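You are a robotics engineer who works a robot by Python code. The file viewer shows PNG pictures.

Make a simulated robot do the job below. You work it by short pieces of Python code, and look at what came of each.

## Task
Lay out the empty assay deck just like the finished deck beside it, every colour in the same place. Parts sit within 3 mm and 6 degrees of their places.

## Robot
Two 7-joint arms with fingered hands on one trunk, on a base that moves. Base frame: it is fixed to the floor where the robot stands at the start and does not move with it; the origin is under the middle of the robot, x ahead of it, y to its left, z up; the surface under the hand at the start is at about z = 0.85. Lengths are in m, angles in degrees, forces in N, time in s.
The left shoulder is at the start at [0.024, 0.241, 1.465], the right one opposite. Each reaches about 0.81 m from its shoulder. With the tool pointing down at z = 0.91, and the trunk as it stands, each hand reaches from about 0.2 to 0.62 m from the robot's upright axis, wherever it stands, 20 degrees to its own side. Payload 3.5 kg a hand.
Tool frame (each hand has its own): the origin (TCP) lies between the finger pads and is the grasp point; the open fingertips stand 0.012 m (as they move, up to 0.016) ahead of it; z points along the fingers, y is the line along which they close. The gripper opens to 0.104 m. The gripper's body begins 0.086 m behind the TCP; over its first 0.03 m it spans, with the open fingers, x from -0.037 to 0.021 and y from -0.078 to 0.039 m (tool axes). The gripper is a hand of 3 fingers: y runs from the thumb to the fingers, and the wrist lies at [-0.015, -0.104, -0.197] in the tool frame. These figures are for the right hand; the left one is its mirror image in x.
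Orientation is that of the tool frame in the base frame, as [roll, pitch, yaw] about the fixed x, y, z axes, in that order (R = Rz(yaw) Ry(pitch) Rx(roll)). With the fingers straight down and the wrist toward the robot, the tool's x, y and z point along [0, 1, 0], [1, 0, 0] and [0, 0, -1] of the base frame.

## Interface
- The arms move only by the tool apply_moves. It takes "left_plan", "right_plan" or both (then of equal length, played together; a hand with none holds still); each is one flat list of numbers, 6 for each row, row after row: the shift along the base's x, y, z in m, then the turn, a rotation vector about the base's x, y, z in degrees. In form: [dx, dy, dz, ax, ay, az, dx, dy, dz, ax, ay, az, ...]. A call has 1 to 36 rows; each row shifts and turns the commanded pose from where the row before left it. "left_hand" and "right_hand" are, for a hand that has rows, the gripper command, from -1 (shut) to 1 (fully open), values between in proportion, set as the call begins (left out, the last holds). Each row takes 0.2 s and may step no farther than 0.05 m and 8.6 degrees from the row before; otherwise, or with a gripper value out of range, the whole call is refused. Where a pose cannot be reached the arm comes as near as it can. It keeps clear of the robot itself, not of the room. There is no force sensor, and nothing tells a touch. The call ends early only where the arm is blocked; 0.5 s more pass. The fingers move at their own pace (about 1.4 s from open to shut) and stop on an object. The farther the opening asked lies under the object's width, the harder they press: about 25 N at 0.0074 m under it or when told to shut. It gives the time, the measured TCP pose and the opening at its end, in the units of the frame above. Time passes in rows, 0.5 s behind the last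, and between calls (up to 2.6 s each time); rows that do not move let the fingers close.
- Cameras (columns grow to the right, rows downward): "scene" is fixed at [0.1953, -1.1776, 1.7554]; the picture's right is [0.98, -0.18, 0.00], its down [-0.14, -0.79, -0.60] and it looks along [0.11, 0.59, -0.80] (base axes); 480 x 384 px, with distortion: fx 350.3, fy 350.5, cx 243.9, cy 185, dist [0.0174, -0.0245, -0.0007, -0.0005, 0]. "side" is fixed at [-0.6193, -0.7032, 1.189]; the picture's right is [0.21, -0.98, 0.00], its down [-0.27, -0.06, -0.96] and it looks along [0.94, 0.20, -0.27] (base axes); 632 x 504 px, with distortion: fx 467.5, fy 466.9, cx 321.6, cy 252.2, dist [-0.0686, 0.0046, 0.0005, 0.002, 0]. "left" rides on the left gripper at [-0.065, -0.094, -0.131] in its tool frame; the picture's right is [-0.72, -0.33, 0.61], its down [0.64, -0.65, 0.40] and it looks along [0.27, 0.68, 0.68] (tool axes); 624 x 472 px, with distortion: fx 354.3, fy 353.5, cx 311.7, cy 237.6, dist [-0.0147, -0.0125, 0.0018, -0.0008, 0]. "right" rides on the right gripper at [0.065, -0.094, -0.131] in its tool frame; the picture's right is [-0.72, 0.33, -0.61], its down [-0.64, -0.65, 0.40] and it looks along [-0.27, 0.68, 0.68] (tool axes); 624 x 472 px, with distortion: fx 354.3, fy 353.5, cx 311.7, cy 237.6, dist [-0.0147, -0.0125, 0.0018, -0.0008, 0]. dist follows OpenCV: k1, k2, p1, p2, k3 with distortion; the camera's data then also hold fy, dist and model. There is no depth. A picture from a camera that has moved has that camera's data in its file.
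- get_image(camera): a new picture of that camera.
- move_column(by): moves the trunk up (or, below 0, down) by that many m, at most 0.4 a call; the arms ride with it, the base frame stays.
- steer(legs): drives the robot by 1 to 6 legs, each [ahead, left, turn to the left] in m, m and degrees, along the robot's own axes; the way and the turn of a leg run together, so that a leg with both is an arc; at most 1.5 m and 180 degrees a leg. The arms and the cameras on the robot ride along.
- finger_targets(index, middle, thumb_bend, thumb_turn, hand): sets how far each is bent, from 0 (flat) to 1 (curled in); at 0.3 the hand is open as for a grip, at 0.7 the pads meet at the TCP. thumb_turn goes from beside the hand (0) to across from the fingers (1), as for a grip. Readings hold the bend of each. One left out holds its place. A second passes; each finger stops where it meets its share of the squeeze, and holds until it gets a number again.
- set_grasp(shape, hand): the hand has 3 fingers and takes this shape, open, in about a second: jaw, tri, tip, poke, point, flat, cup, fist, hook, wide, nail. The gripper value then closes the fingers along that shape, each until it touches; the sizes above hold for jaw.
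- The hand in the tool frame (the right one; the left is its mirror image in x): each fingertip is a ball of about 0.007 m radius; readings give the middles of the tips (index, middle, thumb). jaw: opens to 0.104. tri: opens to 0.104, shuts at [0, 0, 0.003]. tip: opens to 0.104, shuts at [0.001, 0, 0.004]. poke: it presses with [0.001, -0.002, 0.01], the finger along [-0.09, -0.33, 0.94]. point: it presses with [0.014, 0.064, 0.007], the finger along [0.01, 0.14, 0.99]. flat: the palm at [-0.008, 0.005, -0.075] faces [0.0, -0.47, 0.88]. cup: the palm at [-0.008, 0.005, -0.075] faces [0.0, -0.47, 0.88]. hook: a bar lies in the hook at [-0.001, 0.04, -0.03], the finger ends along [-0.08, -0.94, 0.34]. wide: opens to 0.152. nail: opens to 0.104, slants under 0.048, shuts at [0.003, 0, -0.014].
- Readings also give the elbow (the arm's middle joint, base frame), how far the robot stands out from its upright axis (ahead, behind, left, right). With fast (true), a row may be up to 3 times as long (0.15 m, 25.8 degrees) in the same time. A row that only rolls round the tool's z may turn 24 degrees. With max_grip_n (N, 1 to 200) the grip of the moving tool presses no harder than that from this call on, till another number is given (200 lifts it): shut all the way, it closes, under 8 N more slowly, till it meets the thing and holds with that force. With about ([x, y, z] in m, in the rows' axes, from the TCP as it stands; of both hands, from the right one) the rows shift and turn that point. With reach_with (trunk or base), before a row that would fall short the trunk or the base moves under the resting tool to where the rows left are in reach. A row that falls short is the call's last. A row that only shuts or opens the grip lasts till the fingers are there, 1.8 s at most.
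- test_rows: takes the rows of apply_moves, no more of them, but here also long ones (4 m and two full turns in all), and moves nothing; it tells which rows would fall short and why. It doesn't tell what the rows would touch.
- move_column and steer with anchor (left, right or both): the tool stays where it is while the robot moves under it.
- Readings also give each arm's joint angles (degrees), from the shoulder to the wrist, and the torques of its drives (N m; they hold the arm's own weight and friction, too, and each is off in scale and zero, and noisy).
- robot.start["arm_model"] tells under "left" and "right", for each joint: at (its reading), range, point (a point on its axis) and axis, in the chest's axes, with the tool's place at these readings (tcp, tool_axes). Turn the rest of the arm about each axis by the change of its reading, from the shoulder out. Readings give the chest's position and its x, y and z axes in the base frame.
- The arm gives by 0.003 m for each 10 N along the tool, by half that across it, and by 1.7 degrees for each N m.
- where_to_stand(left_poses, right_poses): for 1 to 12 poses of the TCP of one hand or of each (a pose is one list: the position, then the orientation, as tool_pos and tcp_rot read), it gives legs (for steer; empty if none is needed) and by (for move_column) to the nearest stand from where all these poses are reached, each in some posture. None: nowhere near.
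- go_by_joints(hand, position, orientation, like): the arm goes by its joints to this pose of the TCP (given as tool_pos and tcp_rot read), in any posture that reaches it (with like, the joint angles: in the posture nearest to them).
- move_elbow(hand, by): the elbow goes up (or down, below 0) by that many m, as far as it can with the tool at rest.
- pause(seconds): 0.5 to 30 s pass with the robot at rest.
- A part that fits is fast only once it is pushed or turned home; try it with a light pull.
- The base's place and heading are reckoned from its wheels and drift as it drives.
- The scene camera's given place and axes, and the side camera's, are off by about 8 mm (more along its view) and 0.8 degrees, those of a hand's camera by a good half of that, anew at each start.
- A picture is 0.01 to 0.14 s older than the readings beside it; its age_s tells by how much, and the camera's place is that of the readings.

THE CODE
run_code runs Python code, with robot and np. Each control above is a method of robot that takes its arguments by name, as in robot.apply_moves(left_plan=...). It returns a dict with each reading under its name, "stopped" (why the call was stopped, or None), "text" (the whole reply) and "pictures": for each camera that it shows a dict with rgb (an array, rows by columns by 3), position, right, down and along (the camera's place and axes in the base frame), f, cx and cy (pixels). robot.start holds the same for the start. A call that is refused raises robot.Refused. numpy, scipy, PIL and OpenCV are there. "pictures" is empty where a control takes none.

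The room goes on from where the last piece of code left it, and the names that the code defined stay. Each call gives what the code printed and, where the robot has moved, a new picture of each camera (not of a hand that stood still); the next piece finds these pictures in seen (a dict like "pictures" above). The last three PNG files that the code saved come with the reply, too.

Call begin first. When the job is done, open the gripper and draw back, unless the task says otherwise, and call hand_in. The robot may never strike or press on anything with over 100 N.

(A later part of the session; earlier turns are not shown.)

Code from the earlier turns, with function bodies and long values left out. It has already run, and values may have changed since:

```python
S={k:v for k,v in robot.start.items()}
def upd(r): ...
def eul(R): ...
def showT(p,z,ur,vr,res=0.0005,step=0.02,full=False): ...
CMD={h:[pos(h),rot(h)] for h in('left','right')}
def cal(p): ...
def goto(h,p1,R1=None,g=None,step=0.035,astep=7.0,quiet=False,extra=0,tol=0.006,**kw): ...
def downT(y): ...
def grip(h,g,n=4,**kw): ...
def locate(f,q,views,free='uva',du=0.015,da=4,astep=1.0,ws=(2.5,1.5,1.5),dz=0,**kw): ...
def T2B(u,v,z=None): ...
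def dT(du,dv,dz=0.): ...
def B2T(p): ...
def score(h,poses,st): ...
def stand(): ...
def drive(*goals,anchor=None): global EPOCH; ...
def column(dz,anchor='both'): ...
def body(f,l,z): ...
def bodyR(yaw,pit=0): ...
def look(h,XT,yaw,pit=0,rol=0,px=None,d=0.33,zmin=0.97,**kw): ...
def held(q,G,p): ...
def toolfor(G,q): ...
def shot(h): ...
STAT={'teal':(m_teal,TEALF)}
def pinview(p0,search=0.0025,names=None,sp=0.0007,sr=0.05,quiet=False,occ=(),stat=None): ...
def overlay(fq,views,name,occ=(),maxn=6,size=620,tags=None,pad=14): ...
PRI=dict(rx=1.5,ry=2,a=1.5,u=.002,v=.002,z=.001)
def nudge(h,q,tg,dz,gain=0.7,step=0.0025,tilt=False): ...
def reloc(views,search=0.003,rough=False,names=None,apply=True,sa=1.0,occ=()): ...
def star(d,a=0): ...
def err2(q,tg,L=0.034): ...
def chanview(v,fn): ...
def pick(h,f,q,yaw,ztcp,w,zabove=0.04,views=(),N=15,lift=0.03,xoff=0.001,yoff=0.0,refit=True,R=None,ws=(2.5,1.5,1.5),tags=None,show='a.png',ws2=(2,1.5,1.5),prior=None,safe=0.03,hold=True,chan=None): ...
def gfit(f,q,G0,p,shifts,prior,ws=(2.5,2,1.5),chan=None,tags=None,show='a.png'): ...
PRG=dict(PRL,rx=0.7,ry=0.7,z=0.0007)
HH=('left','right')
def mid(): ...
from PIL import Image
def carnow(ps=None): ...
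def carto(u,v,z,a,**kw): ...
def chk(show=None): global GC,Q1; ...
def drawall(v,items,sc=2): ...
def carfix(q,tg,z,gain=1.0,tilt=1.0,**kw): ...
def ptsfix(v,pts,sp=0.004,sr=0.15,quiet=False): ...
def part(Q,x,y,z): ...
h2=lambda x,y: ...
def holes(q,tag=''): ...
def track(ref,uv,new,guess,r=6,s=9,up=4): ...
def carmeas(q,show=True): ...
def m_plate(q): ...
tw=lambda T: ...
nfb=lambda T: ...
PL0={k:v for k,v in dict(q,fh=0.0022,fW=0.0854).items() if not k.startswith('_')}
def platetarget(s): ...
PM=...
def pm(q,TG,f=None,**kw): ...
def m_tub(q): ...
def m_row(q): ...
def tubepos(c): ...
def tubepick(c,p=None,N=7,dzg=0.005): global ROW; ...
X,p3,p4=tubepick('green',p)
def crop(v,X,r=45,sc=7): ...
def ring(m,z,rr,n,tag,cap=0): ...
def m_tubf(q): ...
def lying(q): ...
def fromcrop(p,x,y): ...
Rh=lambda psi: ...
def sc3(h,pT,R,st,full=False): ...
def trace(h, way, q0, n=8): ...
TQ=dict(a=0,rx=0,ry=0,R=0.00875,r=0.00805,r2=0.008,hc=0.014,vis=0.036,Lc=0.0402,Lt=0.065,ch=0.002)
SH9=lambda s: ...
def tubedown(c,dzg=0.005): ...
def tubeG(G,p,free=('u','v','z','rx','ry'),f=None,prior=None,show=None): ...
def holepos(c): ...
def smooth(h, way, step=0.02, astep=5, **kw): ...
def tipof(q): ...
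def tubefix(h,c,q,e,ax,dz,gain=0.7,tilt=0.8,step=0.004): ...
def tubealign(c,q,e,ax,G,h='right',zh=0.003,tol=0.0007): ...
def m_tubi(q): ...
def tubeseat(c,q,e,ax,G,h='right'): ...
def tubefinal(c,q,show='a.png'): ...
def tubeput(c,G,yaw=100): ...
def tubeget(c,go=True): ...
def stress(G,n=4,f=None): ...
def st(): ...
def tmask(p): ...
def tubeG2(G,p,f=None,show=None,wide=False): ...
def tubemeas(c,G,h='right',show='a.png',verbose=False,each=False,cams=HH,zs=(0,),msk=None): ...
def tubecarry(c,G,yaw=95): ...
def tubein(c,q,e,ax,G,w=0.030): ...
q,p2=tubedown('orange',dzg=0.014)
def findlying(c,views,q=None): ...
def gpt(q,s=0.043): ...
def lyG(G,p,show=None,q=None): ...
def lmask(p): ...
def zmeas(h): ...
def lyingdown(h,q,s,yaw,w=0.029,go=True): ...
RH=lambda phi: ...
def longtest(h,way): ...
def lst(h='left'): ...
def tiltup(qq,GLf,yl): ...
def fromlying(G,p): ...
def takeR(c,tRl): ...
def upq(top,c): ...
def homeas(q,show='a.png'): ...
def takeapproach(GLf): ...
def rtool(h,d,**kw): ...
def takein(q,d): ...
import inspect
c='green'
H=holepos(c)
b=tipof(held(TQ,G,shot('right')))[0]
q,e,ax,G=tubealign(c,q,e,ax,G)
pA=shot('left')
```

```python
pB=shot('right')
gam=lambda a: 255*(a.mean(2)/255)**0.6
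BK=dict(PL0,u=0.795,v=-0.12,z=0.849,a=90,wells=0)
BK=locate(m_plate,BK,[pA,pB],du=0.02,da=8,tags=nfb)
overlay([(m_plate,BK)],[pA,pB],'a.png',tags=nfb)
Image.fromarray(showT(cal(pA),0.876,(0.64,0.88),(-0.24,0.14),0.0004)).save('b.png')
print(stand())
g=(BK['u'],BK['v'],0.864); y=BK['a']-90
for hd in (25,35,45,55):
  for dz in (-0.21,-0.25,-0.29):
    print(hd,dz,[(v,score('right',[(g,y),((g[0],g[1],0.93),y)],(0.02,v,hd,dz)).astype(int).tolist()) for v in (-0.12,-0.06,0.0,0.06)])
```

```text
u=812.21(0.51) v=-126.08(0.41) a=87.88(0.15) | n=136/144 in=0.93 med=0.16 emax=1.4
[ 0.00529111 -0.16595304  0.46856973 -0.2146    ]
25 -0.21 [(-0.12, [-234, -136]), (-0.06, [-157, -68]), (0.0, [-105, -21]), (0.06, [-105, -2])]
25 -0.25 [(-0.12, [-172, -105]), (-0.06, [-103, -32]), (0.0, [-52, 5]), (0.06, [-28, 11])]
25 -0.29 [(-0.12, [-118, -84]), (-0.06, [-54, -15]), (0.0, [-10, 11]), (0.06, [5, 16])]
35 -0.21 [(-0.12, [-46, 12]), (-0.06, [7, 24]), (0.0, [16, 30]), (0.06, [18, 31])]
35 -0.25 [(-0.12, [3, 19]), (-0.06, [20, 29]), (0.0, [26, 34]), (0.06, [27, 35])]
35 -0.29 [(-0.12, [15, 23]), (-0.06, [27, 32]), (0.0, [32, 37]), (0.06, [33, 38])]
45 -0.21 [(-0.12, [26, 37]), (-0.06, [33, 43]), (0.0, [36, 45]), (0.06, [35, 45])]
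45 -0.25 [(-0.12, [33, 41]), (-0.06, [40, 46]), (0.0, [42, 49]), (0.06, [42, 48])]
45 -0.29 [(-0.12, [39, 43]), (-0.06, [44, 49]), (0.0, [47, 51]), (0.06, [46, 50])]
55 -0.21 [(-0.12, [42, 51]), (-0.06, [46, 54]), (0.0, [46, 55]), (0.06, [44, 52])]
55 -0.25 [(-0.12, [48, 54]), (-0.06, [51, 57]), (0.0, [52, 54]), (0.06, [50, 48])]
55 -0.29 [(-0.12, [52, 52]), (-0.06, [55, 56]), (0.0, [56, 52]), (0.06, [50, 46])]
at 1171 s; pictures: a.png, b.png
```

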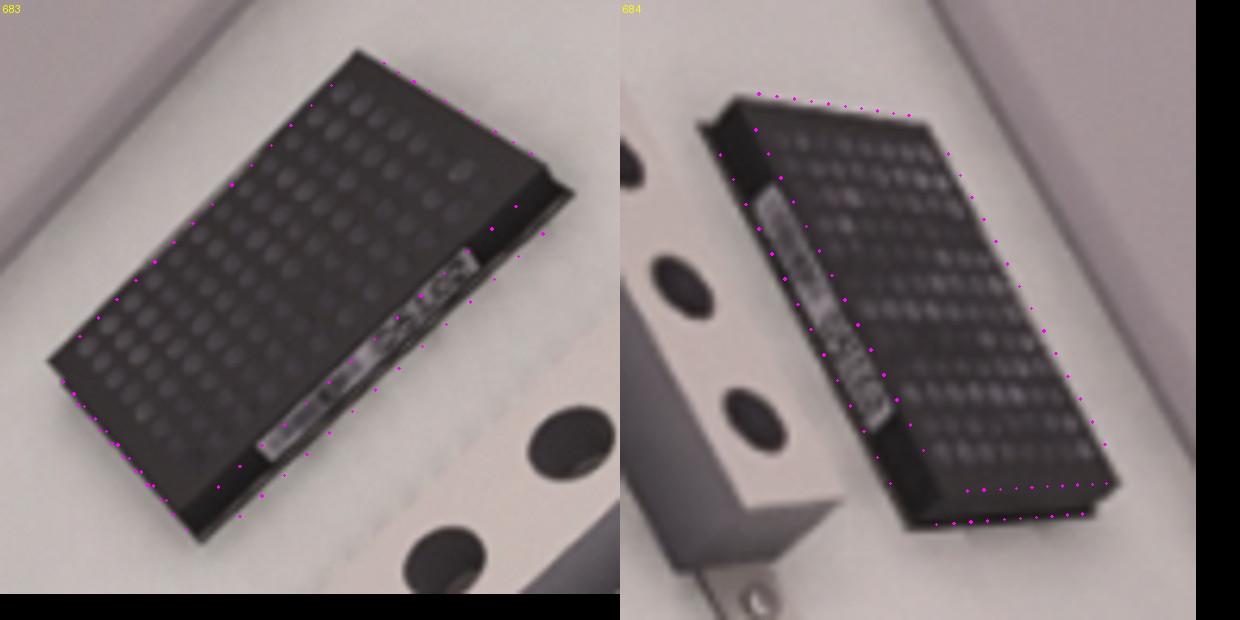

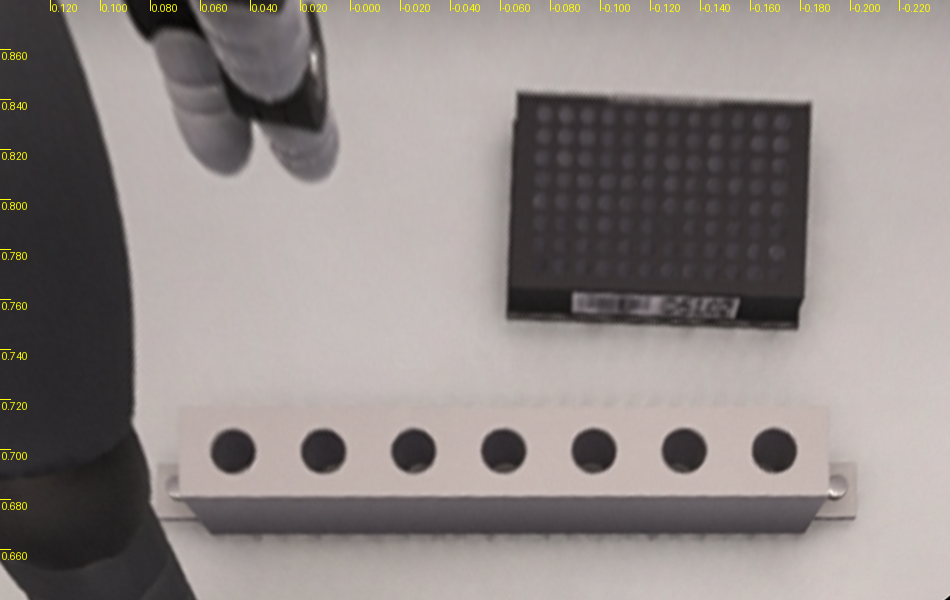

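```python
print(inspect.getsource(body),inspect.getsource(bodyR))
smooth('left',[(body(0.38,0.24,1.08),bodyR(-20))],step=0.04,astep=7); lst()
smooth('right',[(body(0.40,-0.26,1.08),bodyR(10))],step=0.04,astep=7); lst('right')
drive((0.005,-0.02,stand()[2]),(0.02,-0.02,45))
column(-0.25)
lst(); lst('right')
```

```text
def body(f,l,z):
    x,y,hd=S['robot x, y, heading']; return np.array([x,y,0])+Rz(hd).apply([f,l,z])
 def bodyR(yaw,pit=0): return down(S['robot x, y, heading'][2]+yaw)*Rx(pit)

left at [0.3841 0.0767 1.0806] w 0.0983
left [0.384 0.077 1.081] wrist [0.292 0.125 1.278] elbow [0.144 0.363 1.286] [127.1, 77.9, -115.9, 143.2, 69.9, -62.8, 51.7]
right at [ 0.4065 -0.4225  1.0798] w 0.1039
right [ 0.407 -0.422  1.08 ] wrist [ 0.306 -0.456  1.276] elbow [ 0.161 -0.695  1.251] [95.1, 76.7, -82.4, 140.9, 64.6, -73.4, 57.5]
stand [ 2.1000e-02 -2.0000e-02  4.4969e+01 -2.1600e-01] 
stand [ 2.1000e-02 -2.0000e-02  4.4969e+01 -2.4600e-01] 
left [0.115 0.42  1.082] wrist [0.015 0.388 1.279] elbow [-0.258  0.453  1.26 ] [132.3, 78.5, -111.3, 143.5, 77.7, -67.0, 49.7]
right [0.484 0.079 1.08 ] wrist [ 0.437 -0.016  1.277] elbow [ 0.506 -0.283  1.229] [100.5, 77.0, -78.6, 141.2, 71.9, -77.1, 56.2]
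at 1181 s; pictures: scene, right, left, side
```

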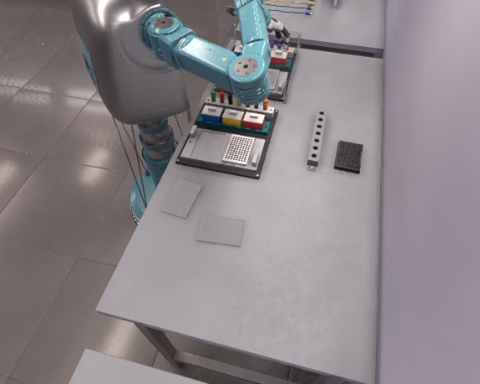

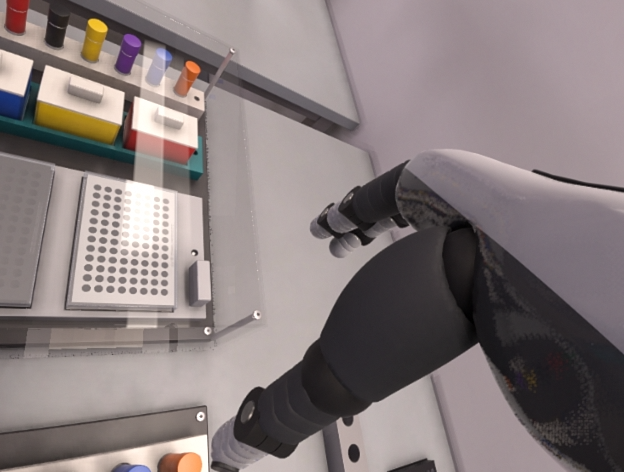

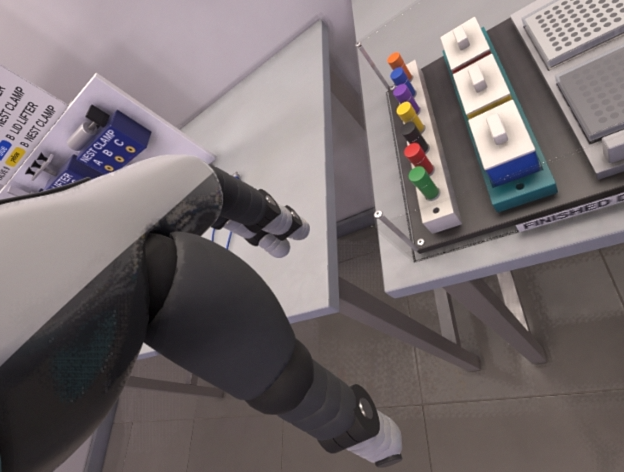

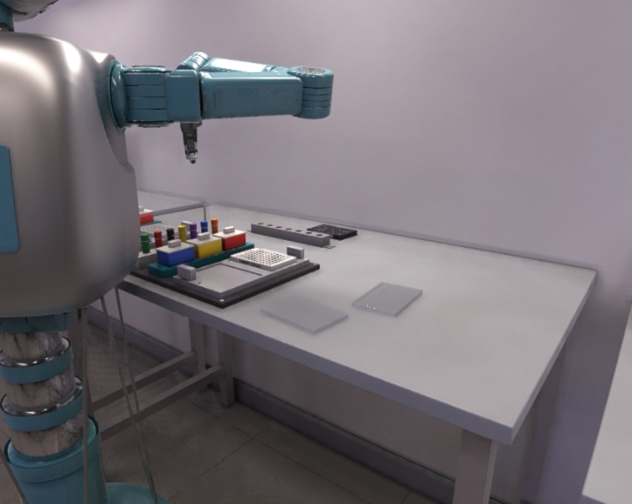

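```python
p1=shot('right')
smooth('right',[(T2B(0.55,-0.22,1.05),downT(35))],step=0.04,astep=7); lst('right'); p2=shot('right')
reloc([p1,p2],rough=True); print(stand())
smooth('right',[(T2B(0.74,-0.20,1.00),downT(5))],step=0.04,astep=7); lst('right'); p3=shot('right')
BK=locate(m_plate,dict(BK,wells=0),[p3],du=0.012,da=4,tags=nfb)
overlay([(m_plate,BK)],[p3],'a.png',tags=nfb)
```

```text
Traceback (most recent call last):
  File "code215", line 2, in <module>
    smooth('right',[(T2B(0.55,-0.22,1.05),downT(35))],step=0.04,astep=7); lst('right'); p2=shot('right')
    ~~~~~~^^^^^^^^^^^^^^^^^^^^^^^^^^^^^^^^^^^^^^^^^^^^^^^^^^^^^^^^^^^^^^
  File "code160", line 9, in smooth
    assert 'every' in t,t
           ^^^^^^^^^^^^
AssertionError: right hand would fall short: row 3, 4, 5, 6, 7 (row 3: joint 4 at its end (1 is at the shoulder); short by 0.04 m and 3.0 degrees; another posture of the arm reaches the last pose; with reach_with the robot looks for a place from which the rows are in reach)
right fingertips at the last pose, as now bent (base frame): [[0.45, -0.406, 1.047], [0.453, -0.423, 1.046], [0.335, -0.435, 1.048]]
at 1181 s; pictures: scene, side
```

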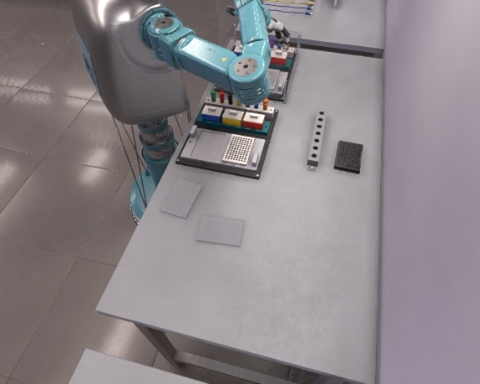

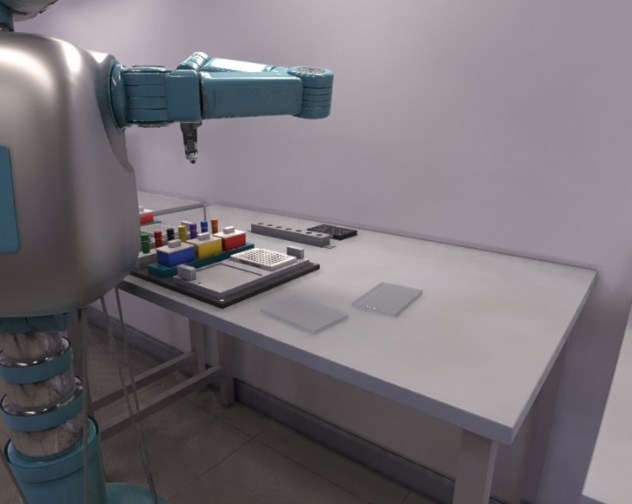

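```python
smooth('right',[(T2B(0.62,0.0,1.06),downT(50)),(T2B(0.63,-0.25,1.05),downT(55))],step=0.04,astep=7); lst('right'); p2=shot('right')
reloc([p1,p2],rough=True); print(stand())
smooth('right',[(T2B(0.76,-0.20,1.00),downT(5))],step=0.04,astep=7); lst('right'); p3=shot('right')
BK=locate(m_plate,dict(BK,wells=0),[p3],du=0.012,da=4,tags=nfb)
overlay([(m_plate,BK)],[p3],'a.png',tags=nfb)
```

```text
right at [ 0.6299 -0.2488  1.0488] w 0.1039
right [ 0.63  -0.249  1.049] wrist [ 0.583 -0.343  1.245] elbow [ 0.32  -0.437  1.207] [102.0, 124.2, -87.0, 104.8, 108.0, -65.8, -32.5]
rough 0.0 0.0045 1.0
reloc [-0.42 -0.45 -0.19] +- [0.44 0.44 0.03] 0cFR:0.3 0fFR:0.4 0eFL:0.1 1eFL:0.5 1eFR:1.2 edges 70 0.28 e [-0.2  0.3  0.2  0.2 -0.3 -0.1]
[ 2.33049353e-02 -1.83239901e-02  4.41575690e+01 -2.43400000e-01]
right at [ 0.7616 -0.1986  0.9998] w 0.1039
right [ 0.762 -0.199  1.   ] wrist [ 0.66  -0.223  1.197] elbow [ 0.425 -0.38   1.222] [89.3, 99.9, -88.1, 96.4, 65.5, -56.0, 44.9]
u=814.36(0.56) v=-124.13(0.55) a=87.84(0.09) | n=72/72 in=0.97 med=0.17 emax=0.1
at 1187 s; pictures: scene, right, side, a.png
```

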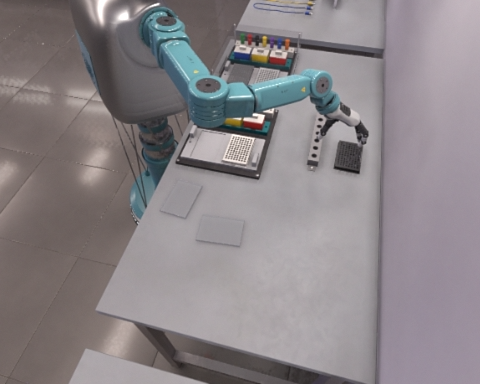

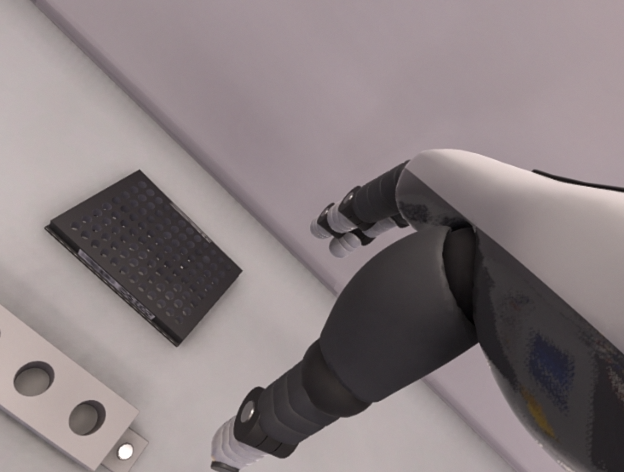

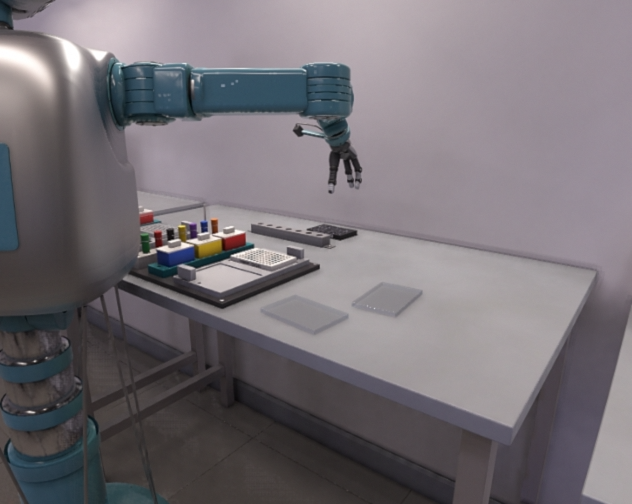

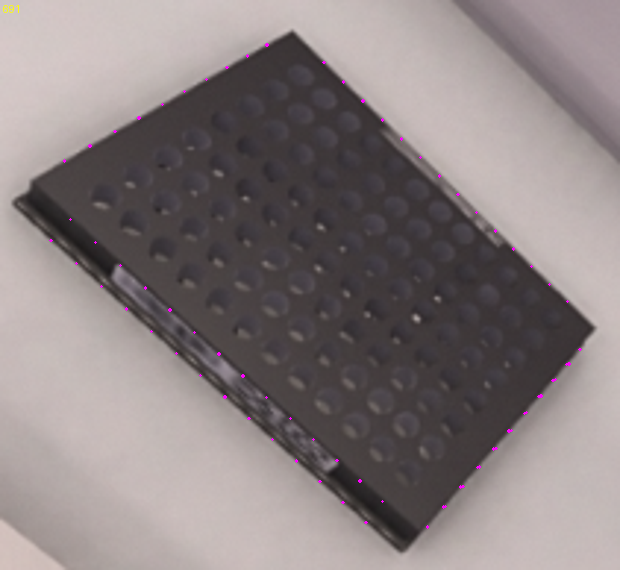

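```python
print(longtest('right',[(T2B(BK['u'],BK['v'],0.93),downT(BK['a']-90)),(T2B(BK['u'],BK['v'],0.865),downT(BK['a']-90))])[:100])
res=pick('right',m_plate,BK,-90,0.8652,0.104,zabove=0.03,N=12,xoff=-0.002,hold=False,tags=nfb,views=[p3],lift=0.012)
print(res is None); lst('right')
```

```text
every row is in reach
right fingertips at the last pose, as now bent (base frame): [[0.733, -0.453, 
u=814.50(0.39) v=-124.33(0.39) a=87.85(0.06) | n=112/124 in=0.93 med=0.15 emax=1.5
cmd err [ 0.3 -0.1 -2.7] [-0.2  0.7 -1.7] w 0.1039
shut 0.076 [[0.0051, 0.0468, 0.0039], [-0.0112, 0.0468, 0.0036], [-0.0001, -0.0451, 0.0026]]
lifted w 0.076 centre 0.0008
G [ 1.1  1.6 16.2] [179.73, -1.27, 0.05] n 36 0.86
False
right [ 0.814 -0.126  0.876] wrist [ 0.71  -0.137  1.073] elbow [ 0.502 -0.29   1.189] [80.4, 76.6, -97.9, 75.3, 55.1, -44.4, 67.2]
at 1194 s; pictures: scene, right, side, a.png, b.png
```

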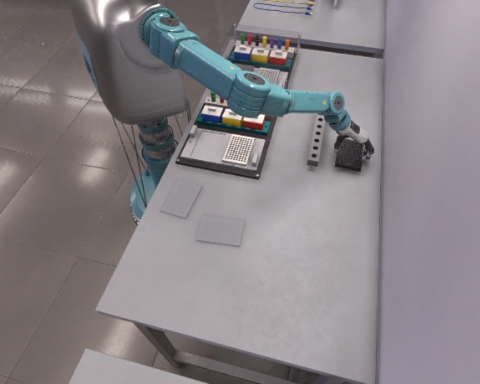

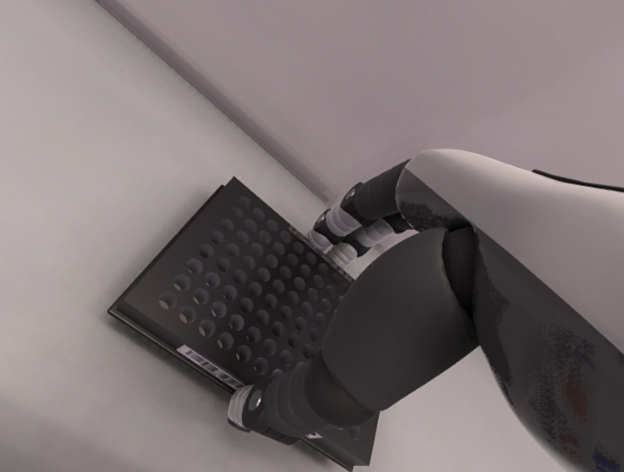

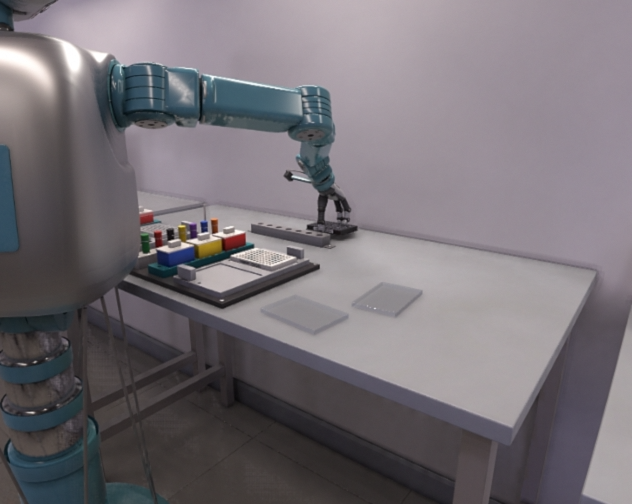

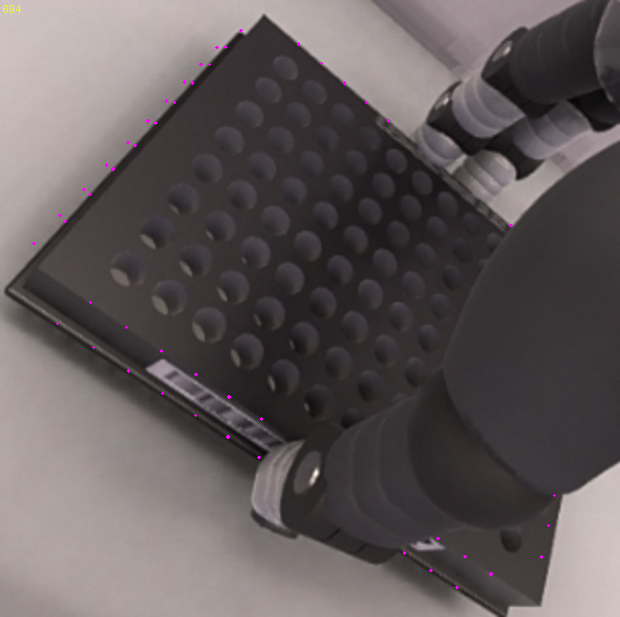

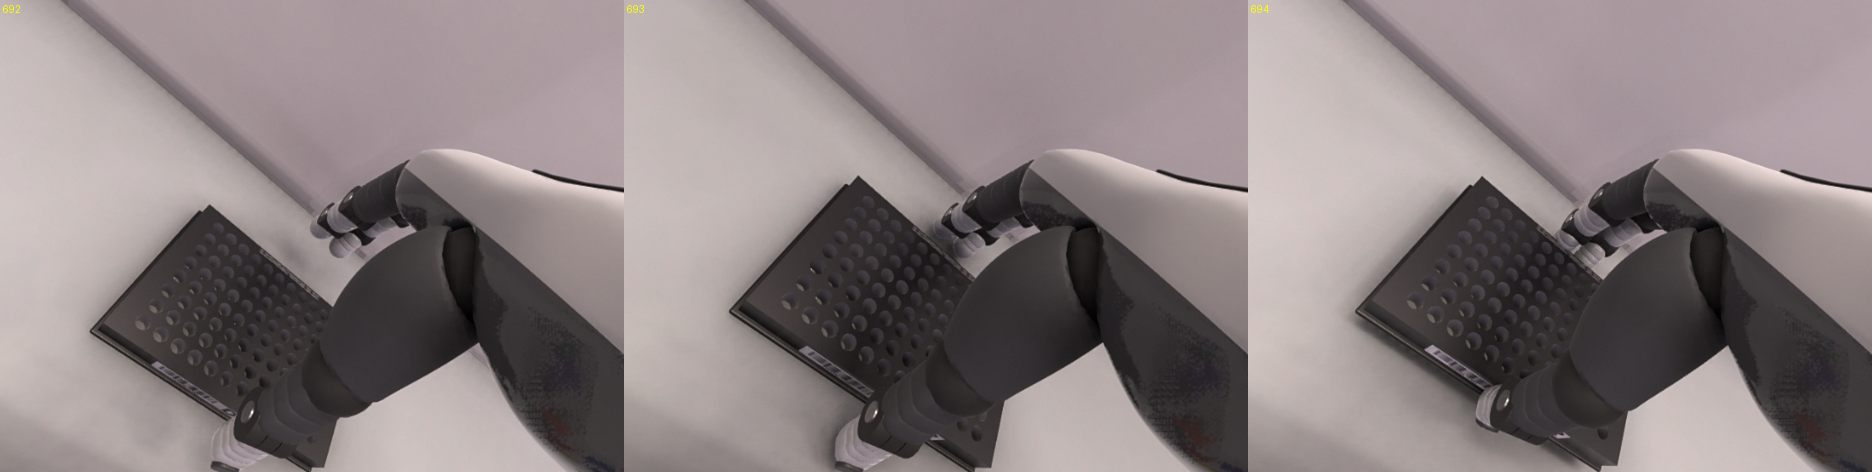

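```python
qb,Gb=res
gam=lambda a: np.clip((a.mean(2)-15)*2.2,0,255)
BKw=dict(BK,wells=1)
p=shot('right')
sh=[dict(u=a,v=b) for a in(-0.0015,0,0.0015) for b in(-0.003,-0.0015,0,0.0015,0.003)]
Gb=gfit(m_plate,BKw,Gb,p,sh,dict(rx=2,ry=2,a=1.5,u=0.003,v=0.003,z=0.0015),chan=gam,tags=nfb)
print(S['right_fingertips'],S['right_grip_width'])
Image.fromarray(chanview(p,gam)['rgb']).save('b.png')
```

```text
G [-0.4  1.3 15.4] [-179.56, -0.9, -0.25] n 124 0.85
[[0.0051, 0.0468, 0.0039], [-0.0112, 0.0468, 0.0036], [-0.0001, -0.0451, 0.0026]] 0.076
at 1194 s; pictures: a.png, b.png
```

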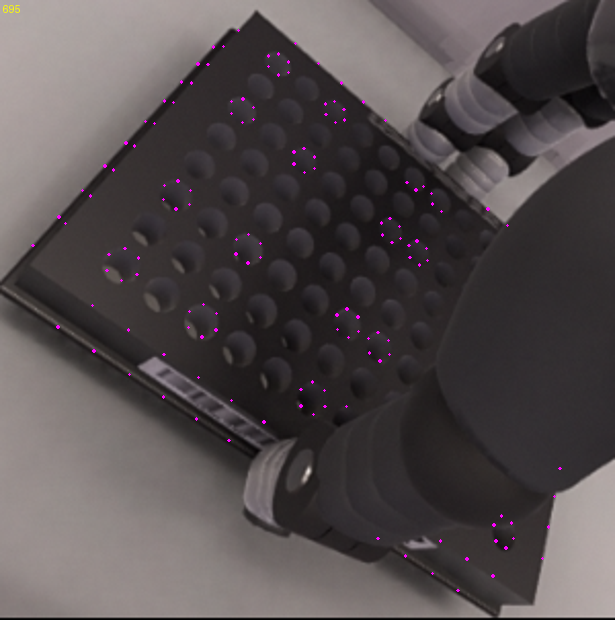

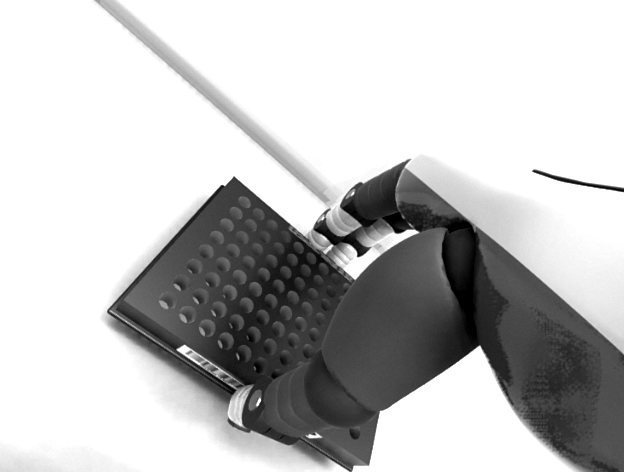

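```python
TG=platetarget(-1); print(TG['u'],TG['v'])
poses=[((0.338,-0.203,0.885),0),((0.338,-0.203,0.95),0),((0.448,-0.203,0.89),0),((0.32,-0.428,0.863),-5),((0.467,-0.503,0.863),94),((0.467,-0.503,0.863),-86),((0.60,-0.33,0.90),0)]
for st in [(0.01,-0.06,10,-0.17),(-0.03,-0.06,10,-0.15),(-0.05,-0.10,0,-0.15),(-0.03,-0.14,0,-0.15),(-0.05,-0.14,0,-0.17),(-0.05,-0.10,0,-0.19),(-0.05,-0.14,10,-0.15),(-0.05,-0.18,0,-0.15),(-0.08,-0.14,0,-0.17),(-0.02,-0.10,0,-0.12)]:
    print(st,score('right',poses,st).astype(int).tolist())
```

```text
0.3378862226011824 -0.20295141639580244
(0.01, -0.06, 10, -0.17) [9, -56, 27, 17, 13, 28, 60]
(-0.03, -0.06, 10, -0.15) [19, 8, 38, 25, -119, 32, 47]
(-0.05, -0.1, 0, -0.15) [32, 23, 50, 30, -230, 33, 16]
(-0.03, -0.14, 0, -0.15) [31, 23, 45, 25, -87, 26, 29]
(-0.05, -0.14, 0, -0.17) [32, 25, 44, 25, -119, 27, 22]
(-0.05, -0.1, 0, -0.19) [26, 19, 48, 24, -165, 28, 27]
(-0.05, -0.14, 10, -0.15) [28, 19, 45, 22, -29, 26, 40]
(-0.05, -0.18, 0, -0.15) [32, 27, 36, 27, -101, 26, 11]
(-0.08, -0.14, 0, -0.17) [36, 31, 41, 30, -232, 26, -59]
(-0.02, -0.1, 0, -0.12) [32, 21, 51, 31, -184, 33, 28]
at 1194 s; pictures: none, as the robot has not moved
```

```python
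R0=CMD['right'][1]
smooth('right',[(T2B(0.812,-0.135,0.912),R0),(T2B(0.80,-0.30,0.912),downT(0)),(T2B(0.72,-0.35,0.905),downT(0)),(T2B(0.60,-0.36,0.895),downT(0))],step=0.018,astep=3); lst('right')
p=shot('right'); Gb=gfit(m_plate,BKw,Gb,p,star(0.0015),dict(rx=2,ry=2,a=1.5,u=0.003,v=0.003,z=0.0015),chan=gam,tags=nfb); print(S['right_fingertips'])
```

```text
right at [ 0.602  -0.3607  0.8931] w 0.076
right [ 0.602 -0.361  0.893] wrist [ 0.498 -0.376  1.09 ] elbow [ 0.28  -0.448  1.253] [83.0, 131.3, -113.5, 112.8, 48.7, -25.9, 54.5]
G [-0.5  0.6 15.1] [-179.43, -0.89, -0.16] n 132 0.86
[[0.0051, 0.0468, 0.0039], [-0.0112, 0.0468, 0.0036], [-0.0001, -0.0451, 0.0026]]
at 1200 s; pictures: scene, right, side, a.png
```

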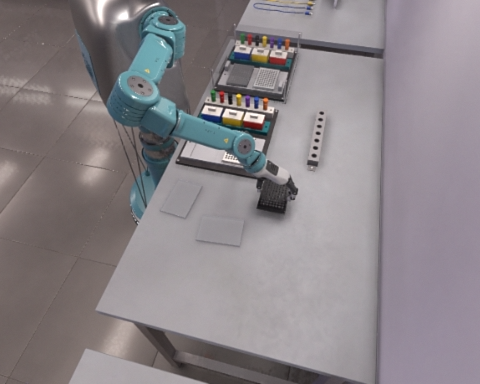

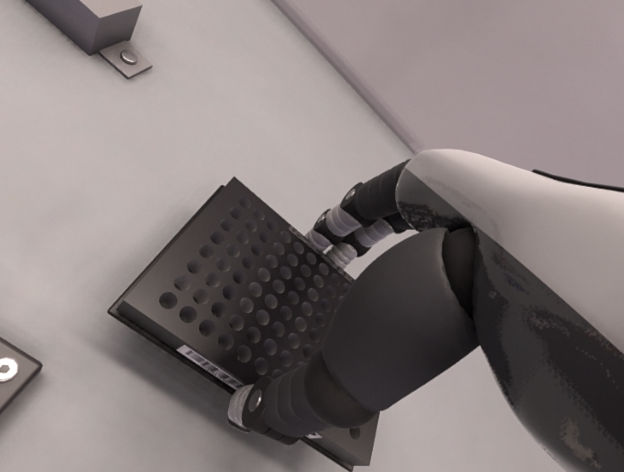

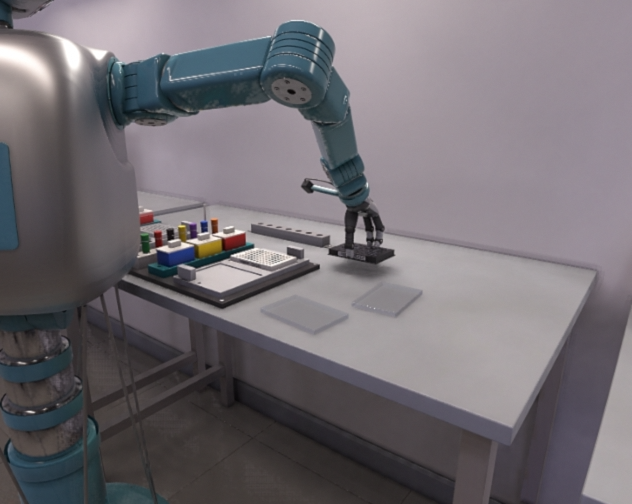

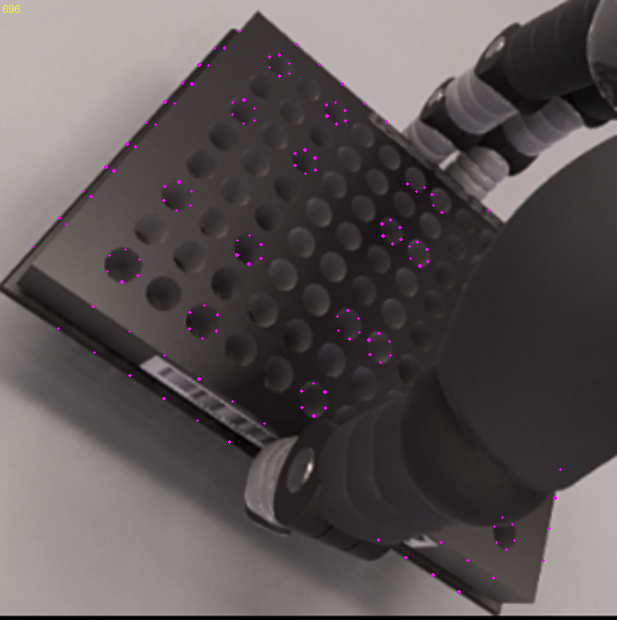

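```python
s0=stand()
drive((s0[0],s0[1],15),anchor='right'); lst('right')
column(-0.16); lst('right')
drive((-0.04,-0.12,3),anchor='right'); lst('right'); lst()
p=shot('right'); Gb=gfit(m_plate,BKw,Gb,p,star(0.0015),dict(rx=2,ry=2,a=1.5,u=0.003,v=0.003,z=0.0015),chan=gam,tags=nfb); print(S['right_fingertips'])
```

```text
stand [ 0.024 -0.024 14.958 -0.242] 
right [ 0.601 -0.363  0.894] wrist [ 0.496 -0.377  1.09 ] elbow [ 0.275 -0.507  1.204] [86.1, 84.2, -103.6, 104.9, 48.5, -41.4, 58.2]
stand [ 0.024 -0.024 14.958 -0.16 ] 
right [ 0.601 -0.363  0.892] wrist [ 0.497 -0.377  1.09 ] elbow [ 0.3   -0.487  1.257] [74.4, 73.2, -108.1, 91.2, 37.4, -30.5, 71.3]
stand [-0.044 -0.116  2.658 -0.162] 
right [ 0.599 -0.364  0.895] wrist [ 0.495 -0.378  1.092] elbow [ 0.275 -0.487  1.226] [78.6, 33.8, -107.7, 62.4, 54.5, -34.4, 58.8]
left [0.323 0.144 1.081] wrist [0.228 0.189 1.278] elbow [0.072 0.415 1.327] [117.2, 75.6, -121.7, 141.0, 56.3, -56.0, 56.6]
G [-0.2  0.4 14.8] [-179.62, 0.41, -0.17] n 131 0.84
[[0.0051, 0.0468, 0.0039], [-0.0113, 0.0459, 0.0042], [-0.0005, -0.0452, 0.0024]]
at 1212 s; pictures: scene, right, left, side, a.png
```

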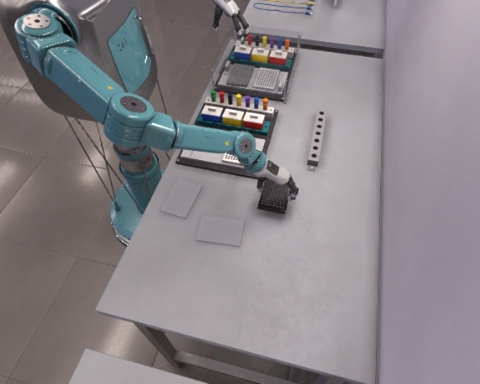

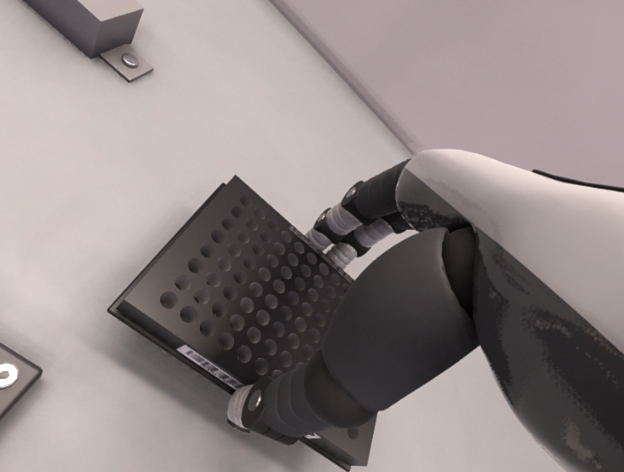

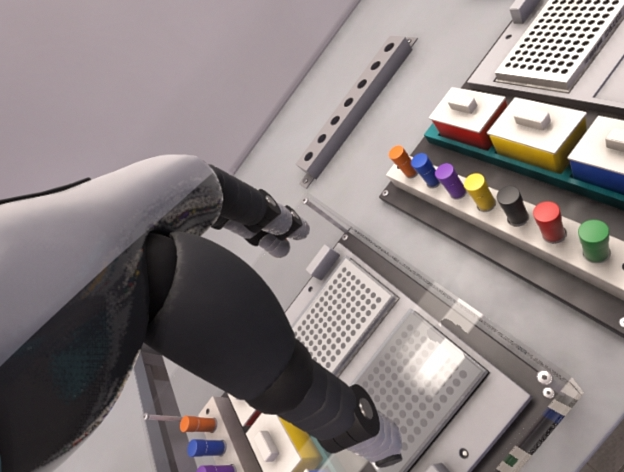

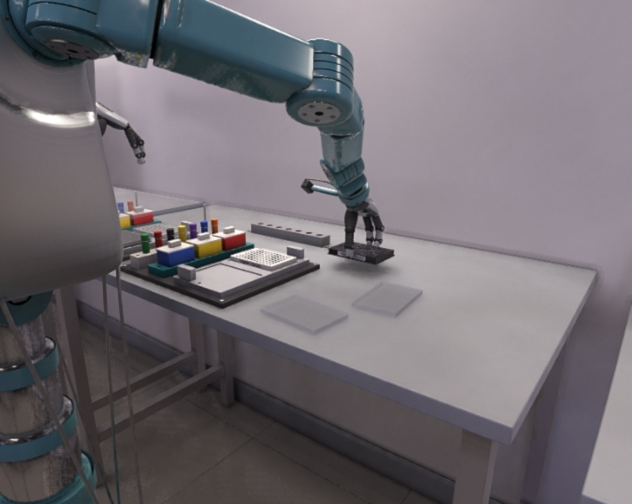

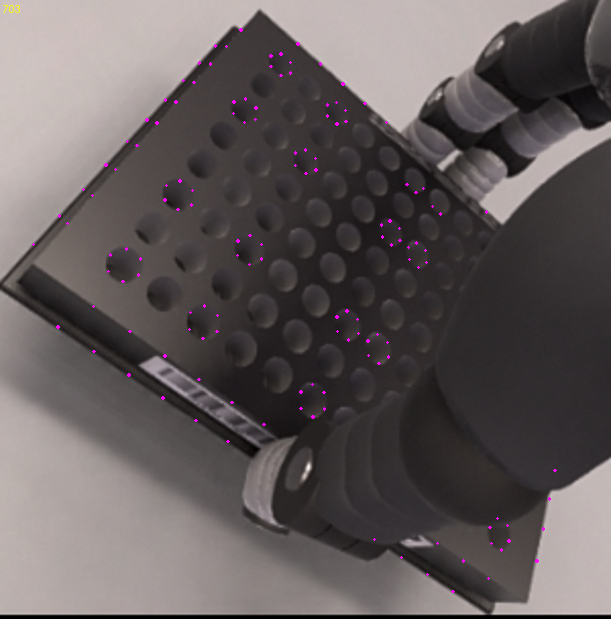

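```python
pl0=shot('left')
pl1=look('left',(0.36,-0.19,0.87),-35,10,0,px=(460,190),d=0.42,zmin=1.04); lst()
reloc([pl0,pl1],rough=True); print(stand()); reloc([pl0,pl1])
items=list(STAT.values())
Image.fromarray(drawall(pinview(pl1),items)).save('a.png')
```

```text
left [ 0.334 -0.033  1.102] wrist [0.286 0.017 1.314] elbow [0.235 0.282 1.392] [115.1, 33.5, -110.8, 126.1, 75.3, -57.5, 60.6]
rough -0.0015 -0.003 -0.5
reloc [-0.7  -0.85 -0.12] +- [0.43 0.43 0.02] 0eFL:0.1 0cNR:0.2 0fNR:0.2 1eNL:0.4 1eNR:1.3 edges 791 0.26 e [ 0.7  0.  -0.1 -0.7 -0.   0.3]
[-0.04170766 -0.11656123  3.27565906 -0.1604    ]
reloc [-0.  0. -0.] +- [0.43 0.43 0.02] 0eFL:0.1 0cNR:0.2 0fNR:0.2 1eNL:0.4 1eNR:1.3 edges 790 0.26 e [ 0.7  0.  -0.1 -0.7 -0.   0.3]
pin left [ 0.04 -0.12 -0.64  0.04  0.06  0.06] eNL:0.1 eNR:0.9 edges 496 0.27
at 1214 s; pictures: scene, left, side, a.png
```

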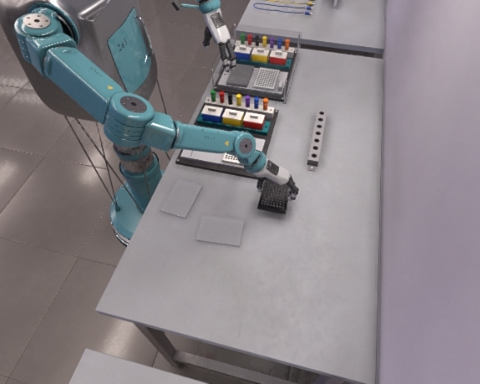

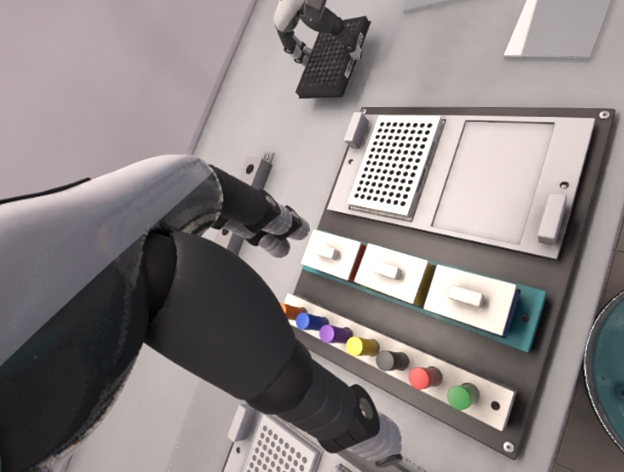

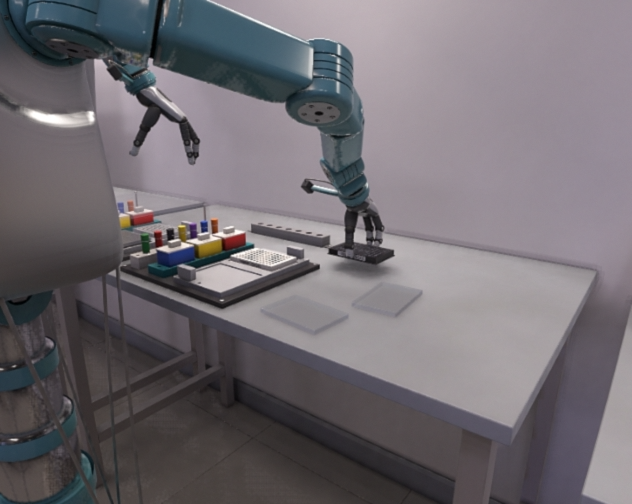

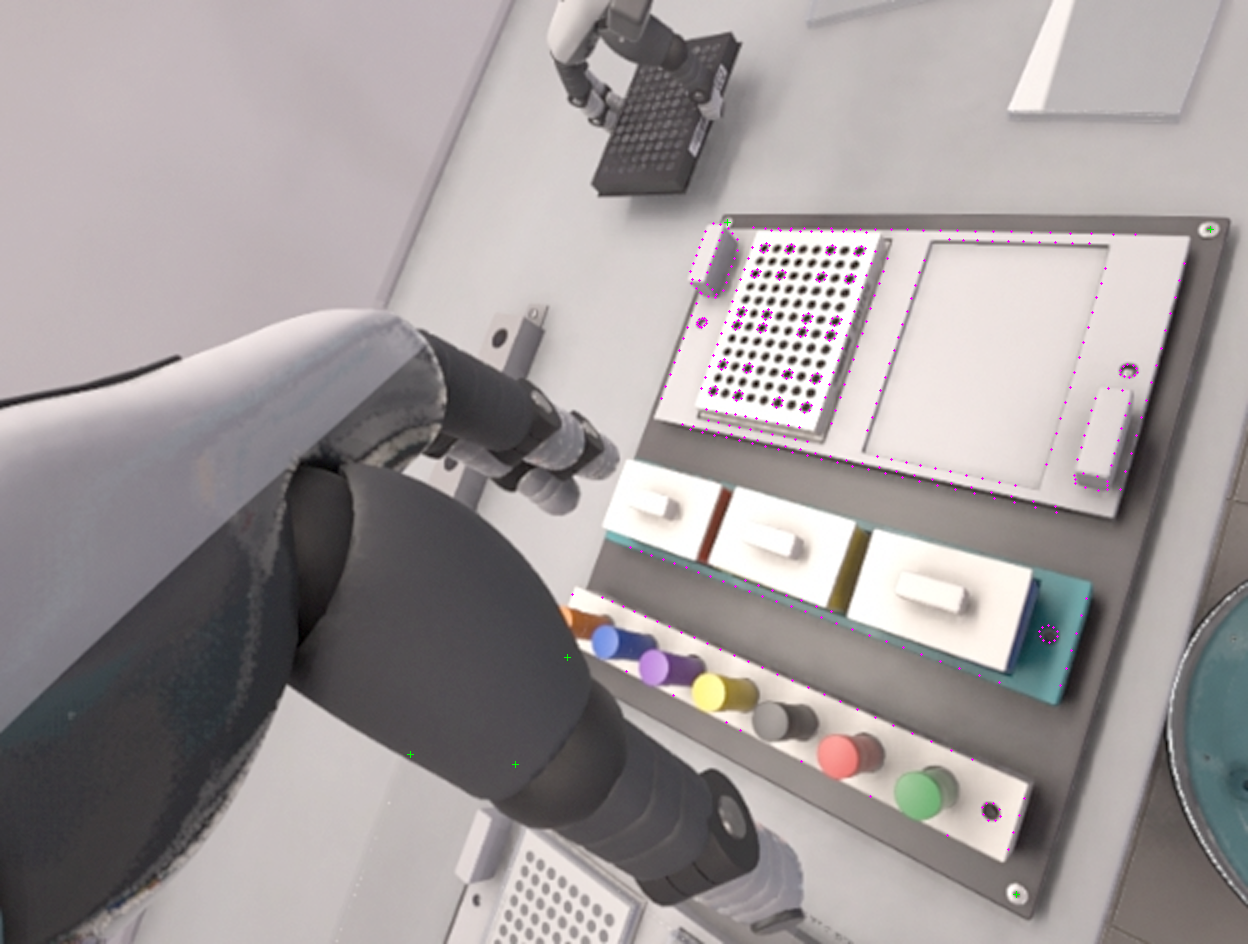

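```python
TG=dict(platetarget(-1),wells=1)
ph,Rh=toolfor(Gb,dict(TG,z=0.897)); print(B2T(ph),eul(Rh))
smooth('right',[(T2B(0.52,-0.37,0.903),downT(0)),(T2B(0.345,-0.36,0.905),downT(0)),(T2B(0.338,-0.32,0.912),Rh),(ph,Rh)],step=0.018,astep=3); lst('right')
ph,Rh=toolfor(Gb,dict(TG,z=0.882))
goto('right',ph,Rh,step=0.005,extra=1,quiet=True)
pr=shot('right'); q=held(BKw,Gb,pr)
gam2=lambda a: 255*(np.clip(a.mean(2),0,255)/255)**0.55*1.15
q=pm(q,TG,chan=gam2,each=True)
```

```text
[ 0.33735925 -0.20268618  0.91183219] [179.61, 0.41, 66.33]
right at [ 0.3375 -0.2051  0.9122] w 0.0755
right [ 0.337 -0.205  0.912] wrist [ 0.232 -0.218  1.109] elbow [ 0.252 -0.49   1.173] [65.5, 34.4, -104.0, 124.7, 16.9, -88.6, 103.1]
[ 1.1 -0.8 -0.3] 0.0756   left n129 0.93 off mm: du -0.14 dv -1.30 dz 12.11  da 0.31 rx 0.00 ry 0.78
  right n134 0.99 off mm: du 0.15 dv -1.61 dz 12.52  da 0.34 rx 0.07 ry 0.82
fit n263 0.97 off mm: du -0.01 dv -1.45 dz 12.38  da 0.32 rx 0.06 ry 0.84
at 1221 s; pictures: scene, right, side, a.png
```

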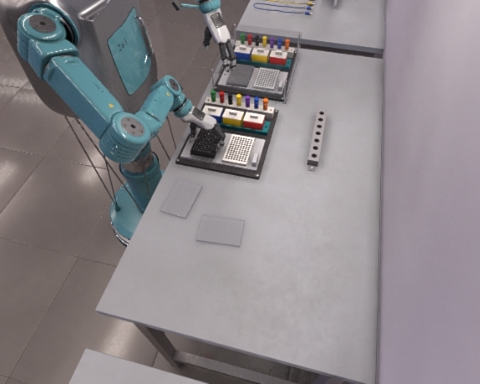

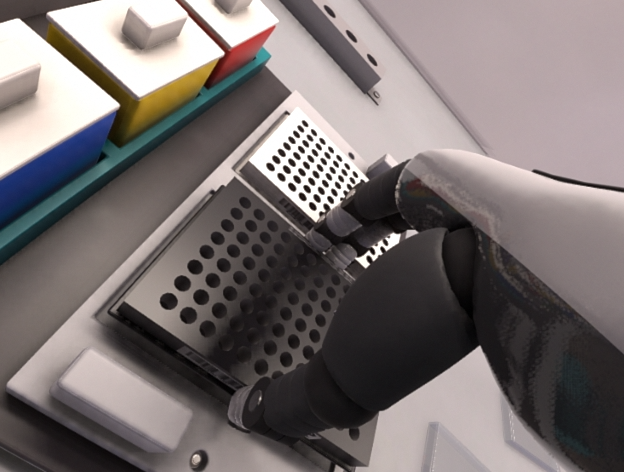

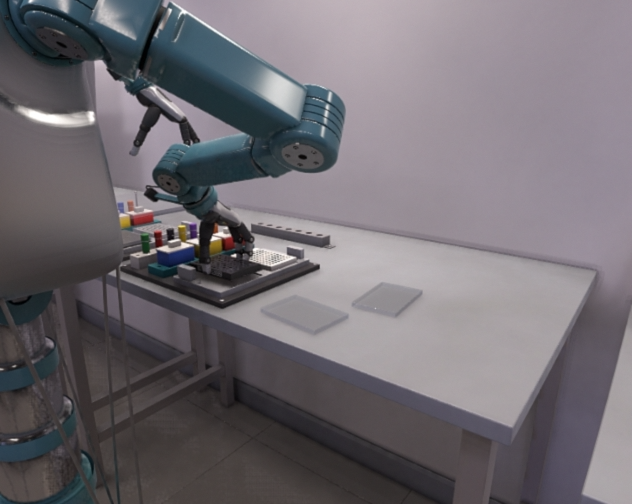

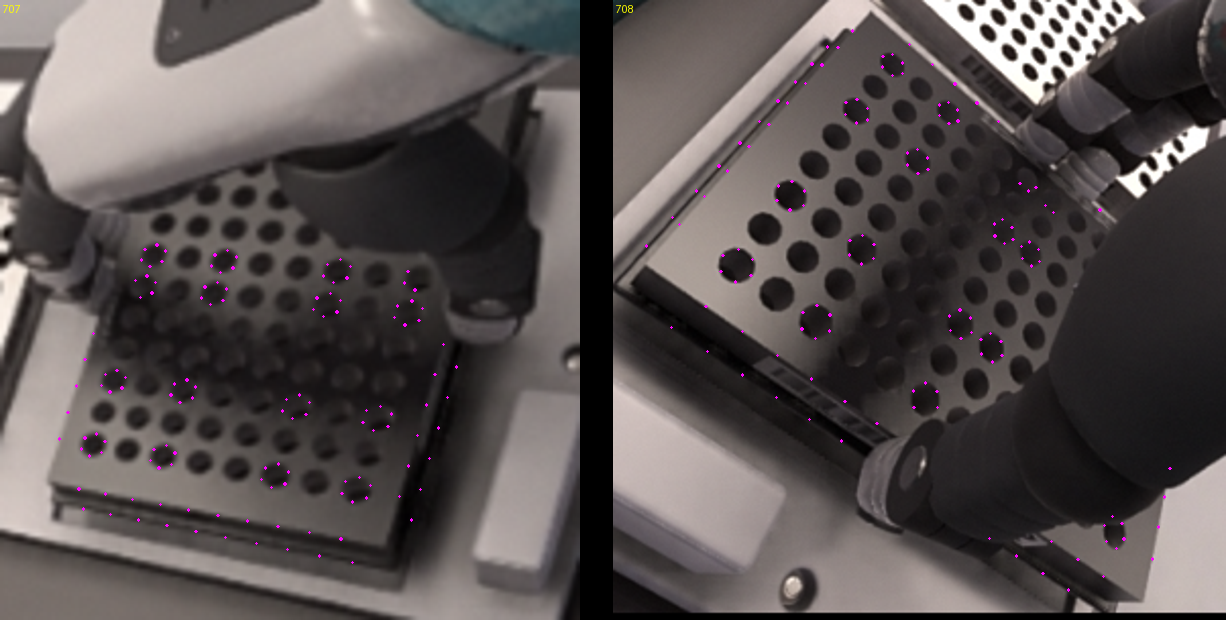

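```python
q=nudge('right',q,TG,-0.0065,gain=0.8,tilt=True); q=pm(q,TG,chan=gam2); lst('right')
if max(err2(q,TG,0.064))>0.0007:
    q=nudge('right',q,TG,-0.0005,gain=0.6); q=pm(q,TG,chan=gam2)
```

```text
[-0.2 -1.6  0.3] 0.0756 fit n258 0.95 off mm: du -0.36 dv -0.84 dz 6.33  da -0.18 rx -0.19 ry -0.24
right [ 0.338 -0.204  0.891] wrist [ 0.232 -0.22   1.087] elbow [ 0.248 -0.486  1.164] [64.0, 34.1, -105.9, 122.0, 13.9, -85.5, 105.2]
[-0.1 -0.9 -0.5] 0.0756 fit n258 0.93 off mm: du -0.06 dv 0.56 dz 5.85  da -0.10 rx -0.12 ry -0.30
at 1222 s; pictures: scene, right, side, a.png
```

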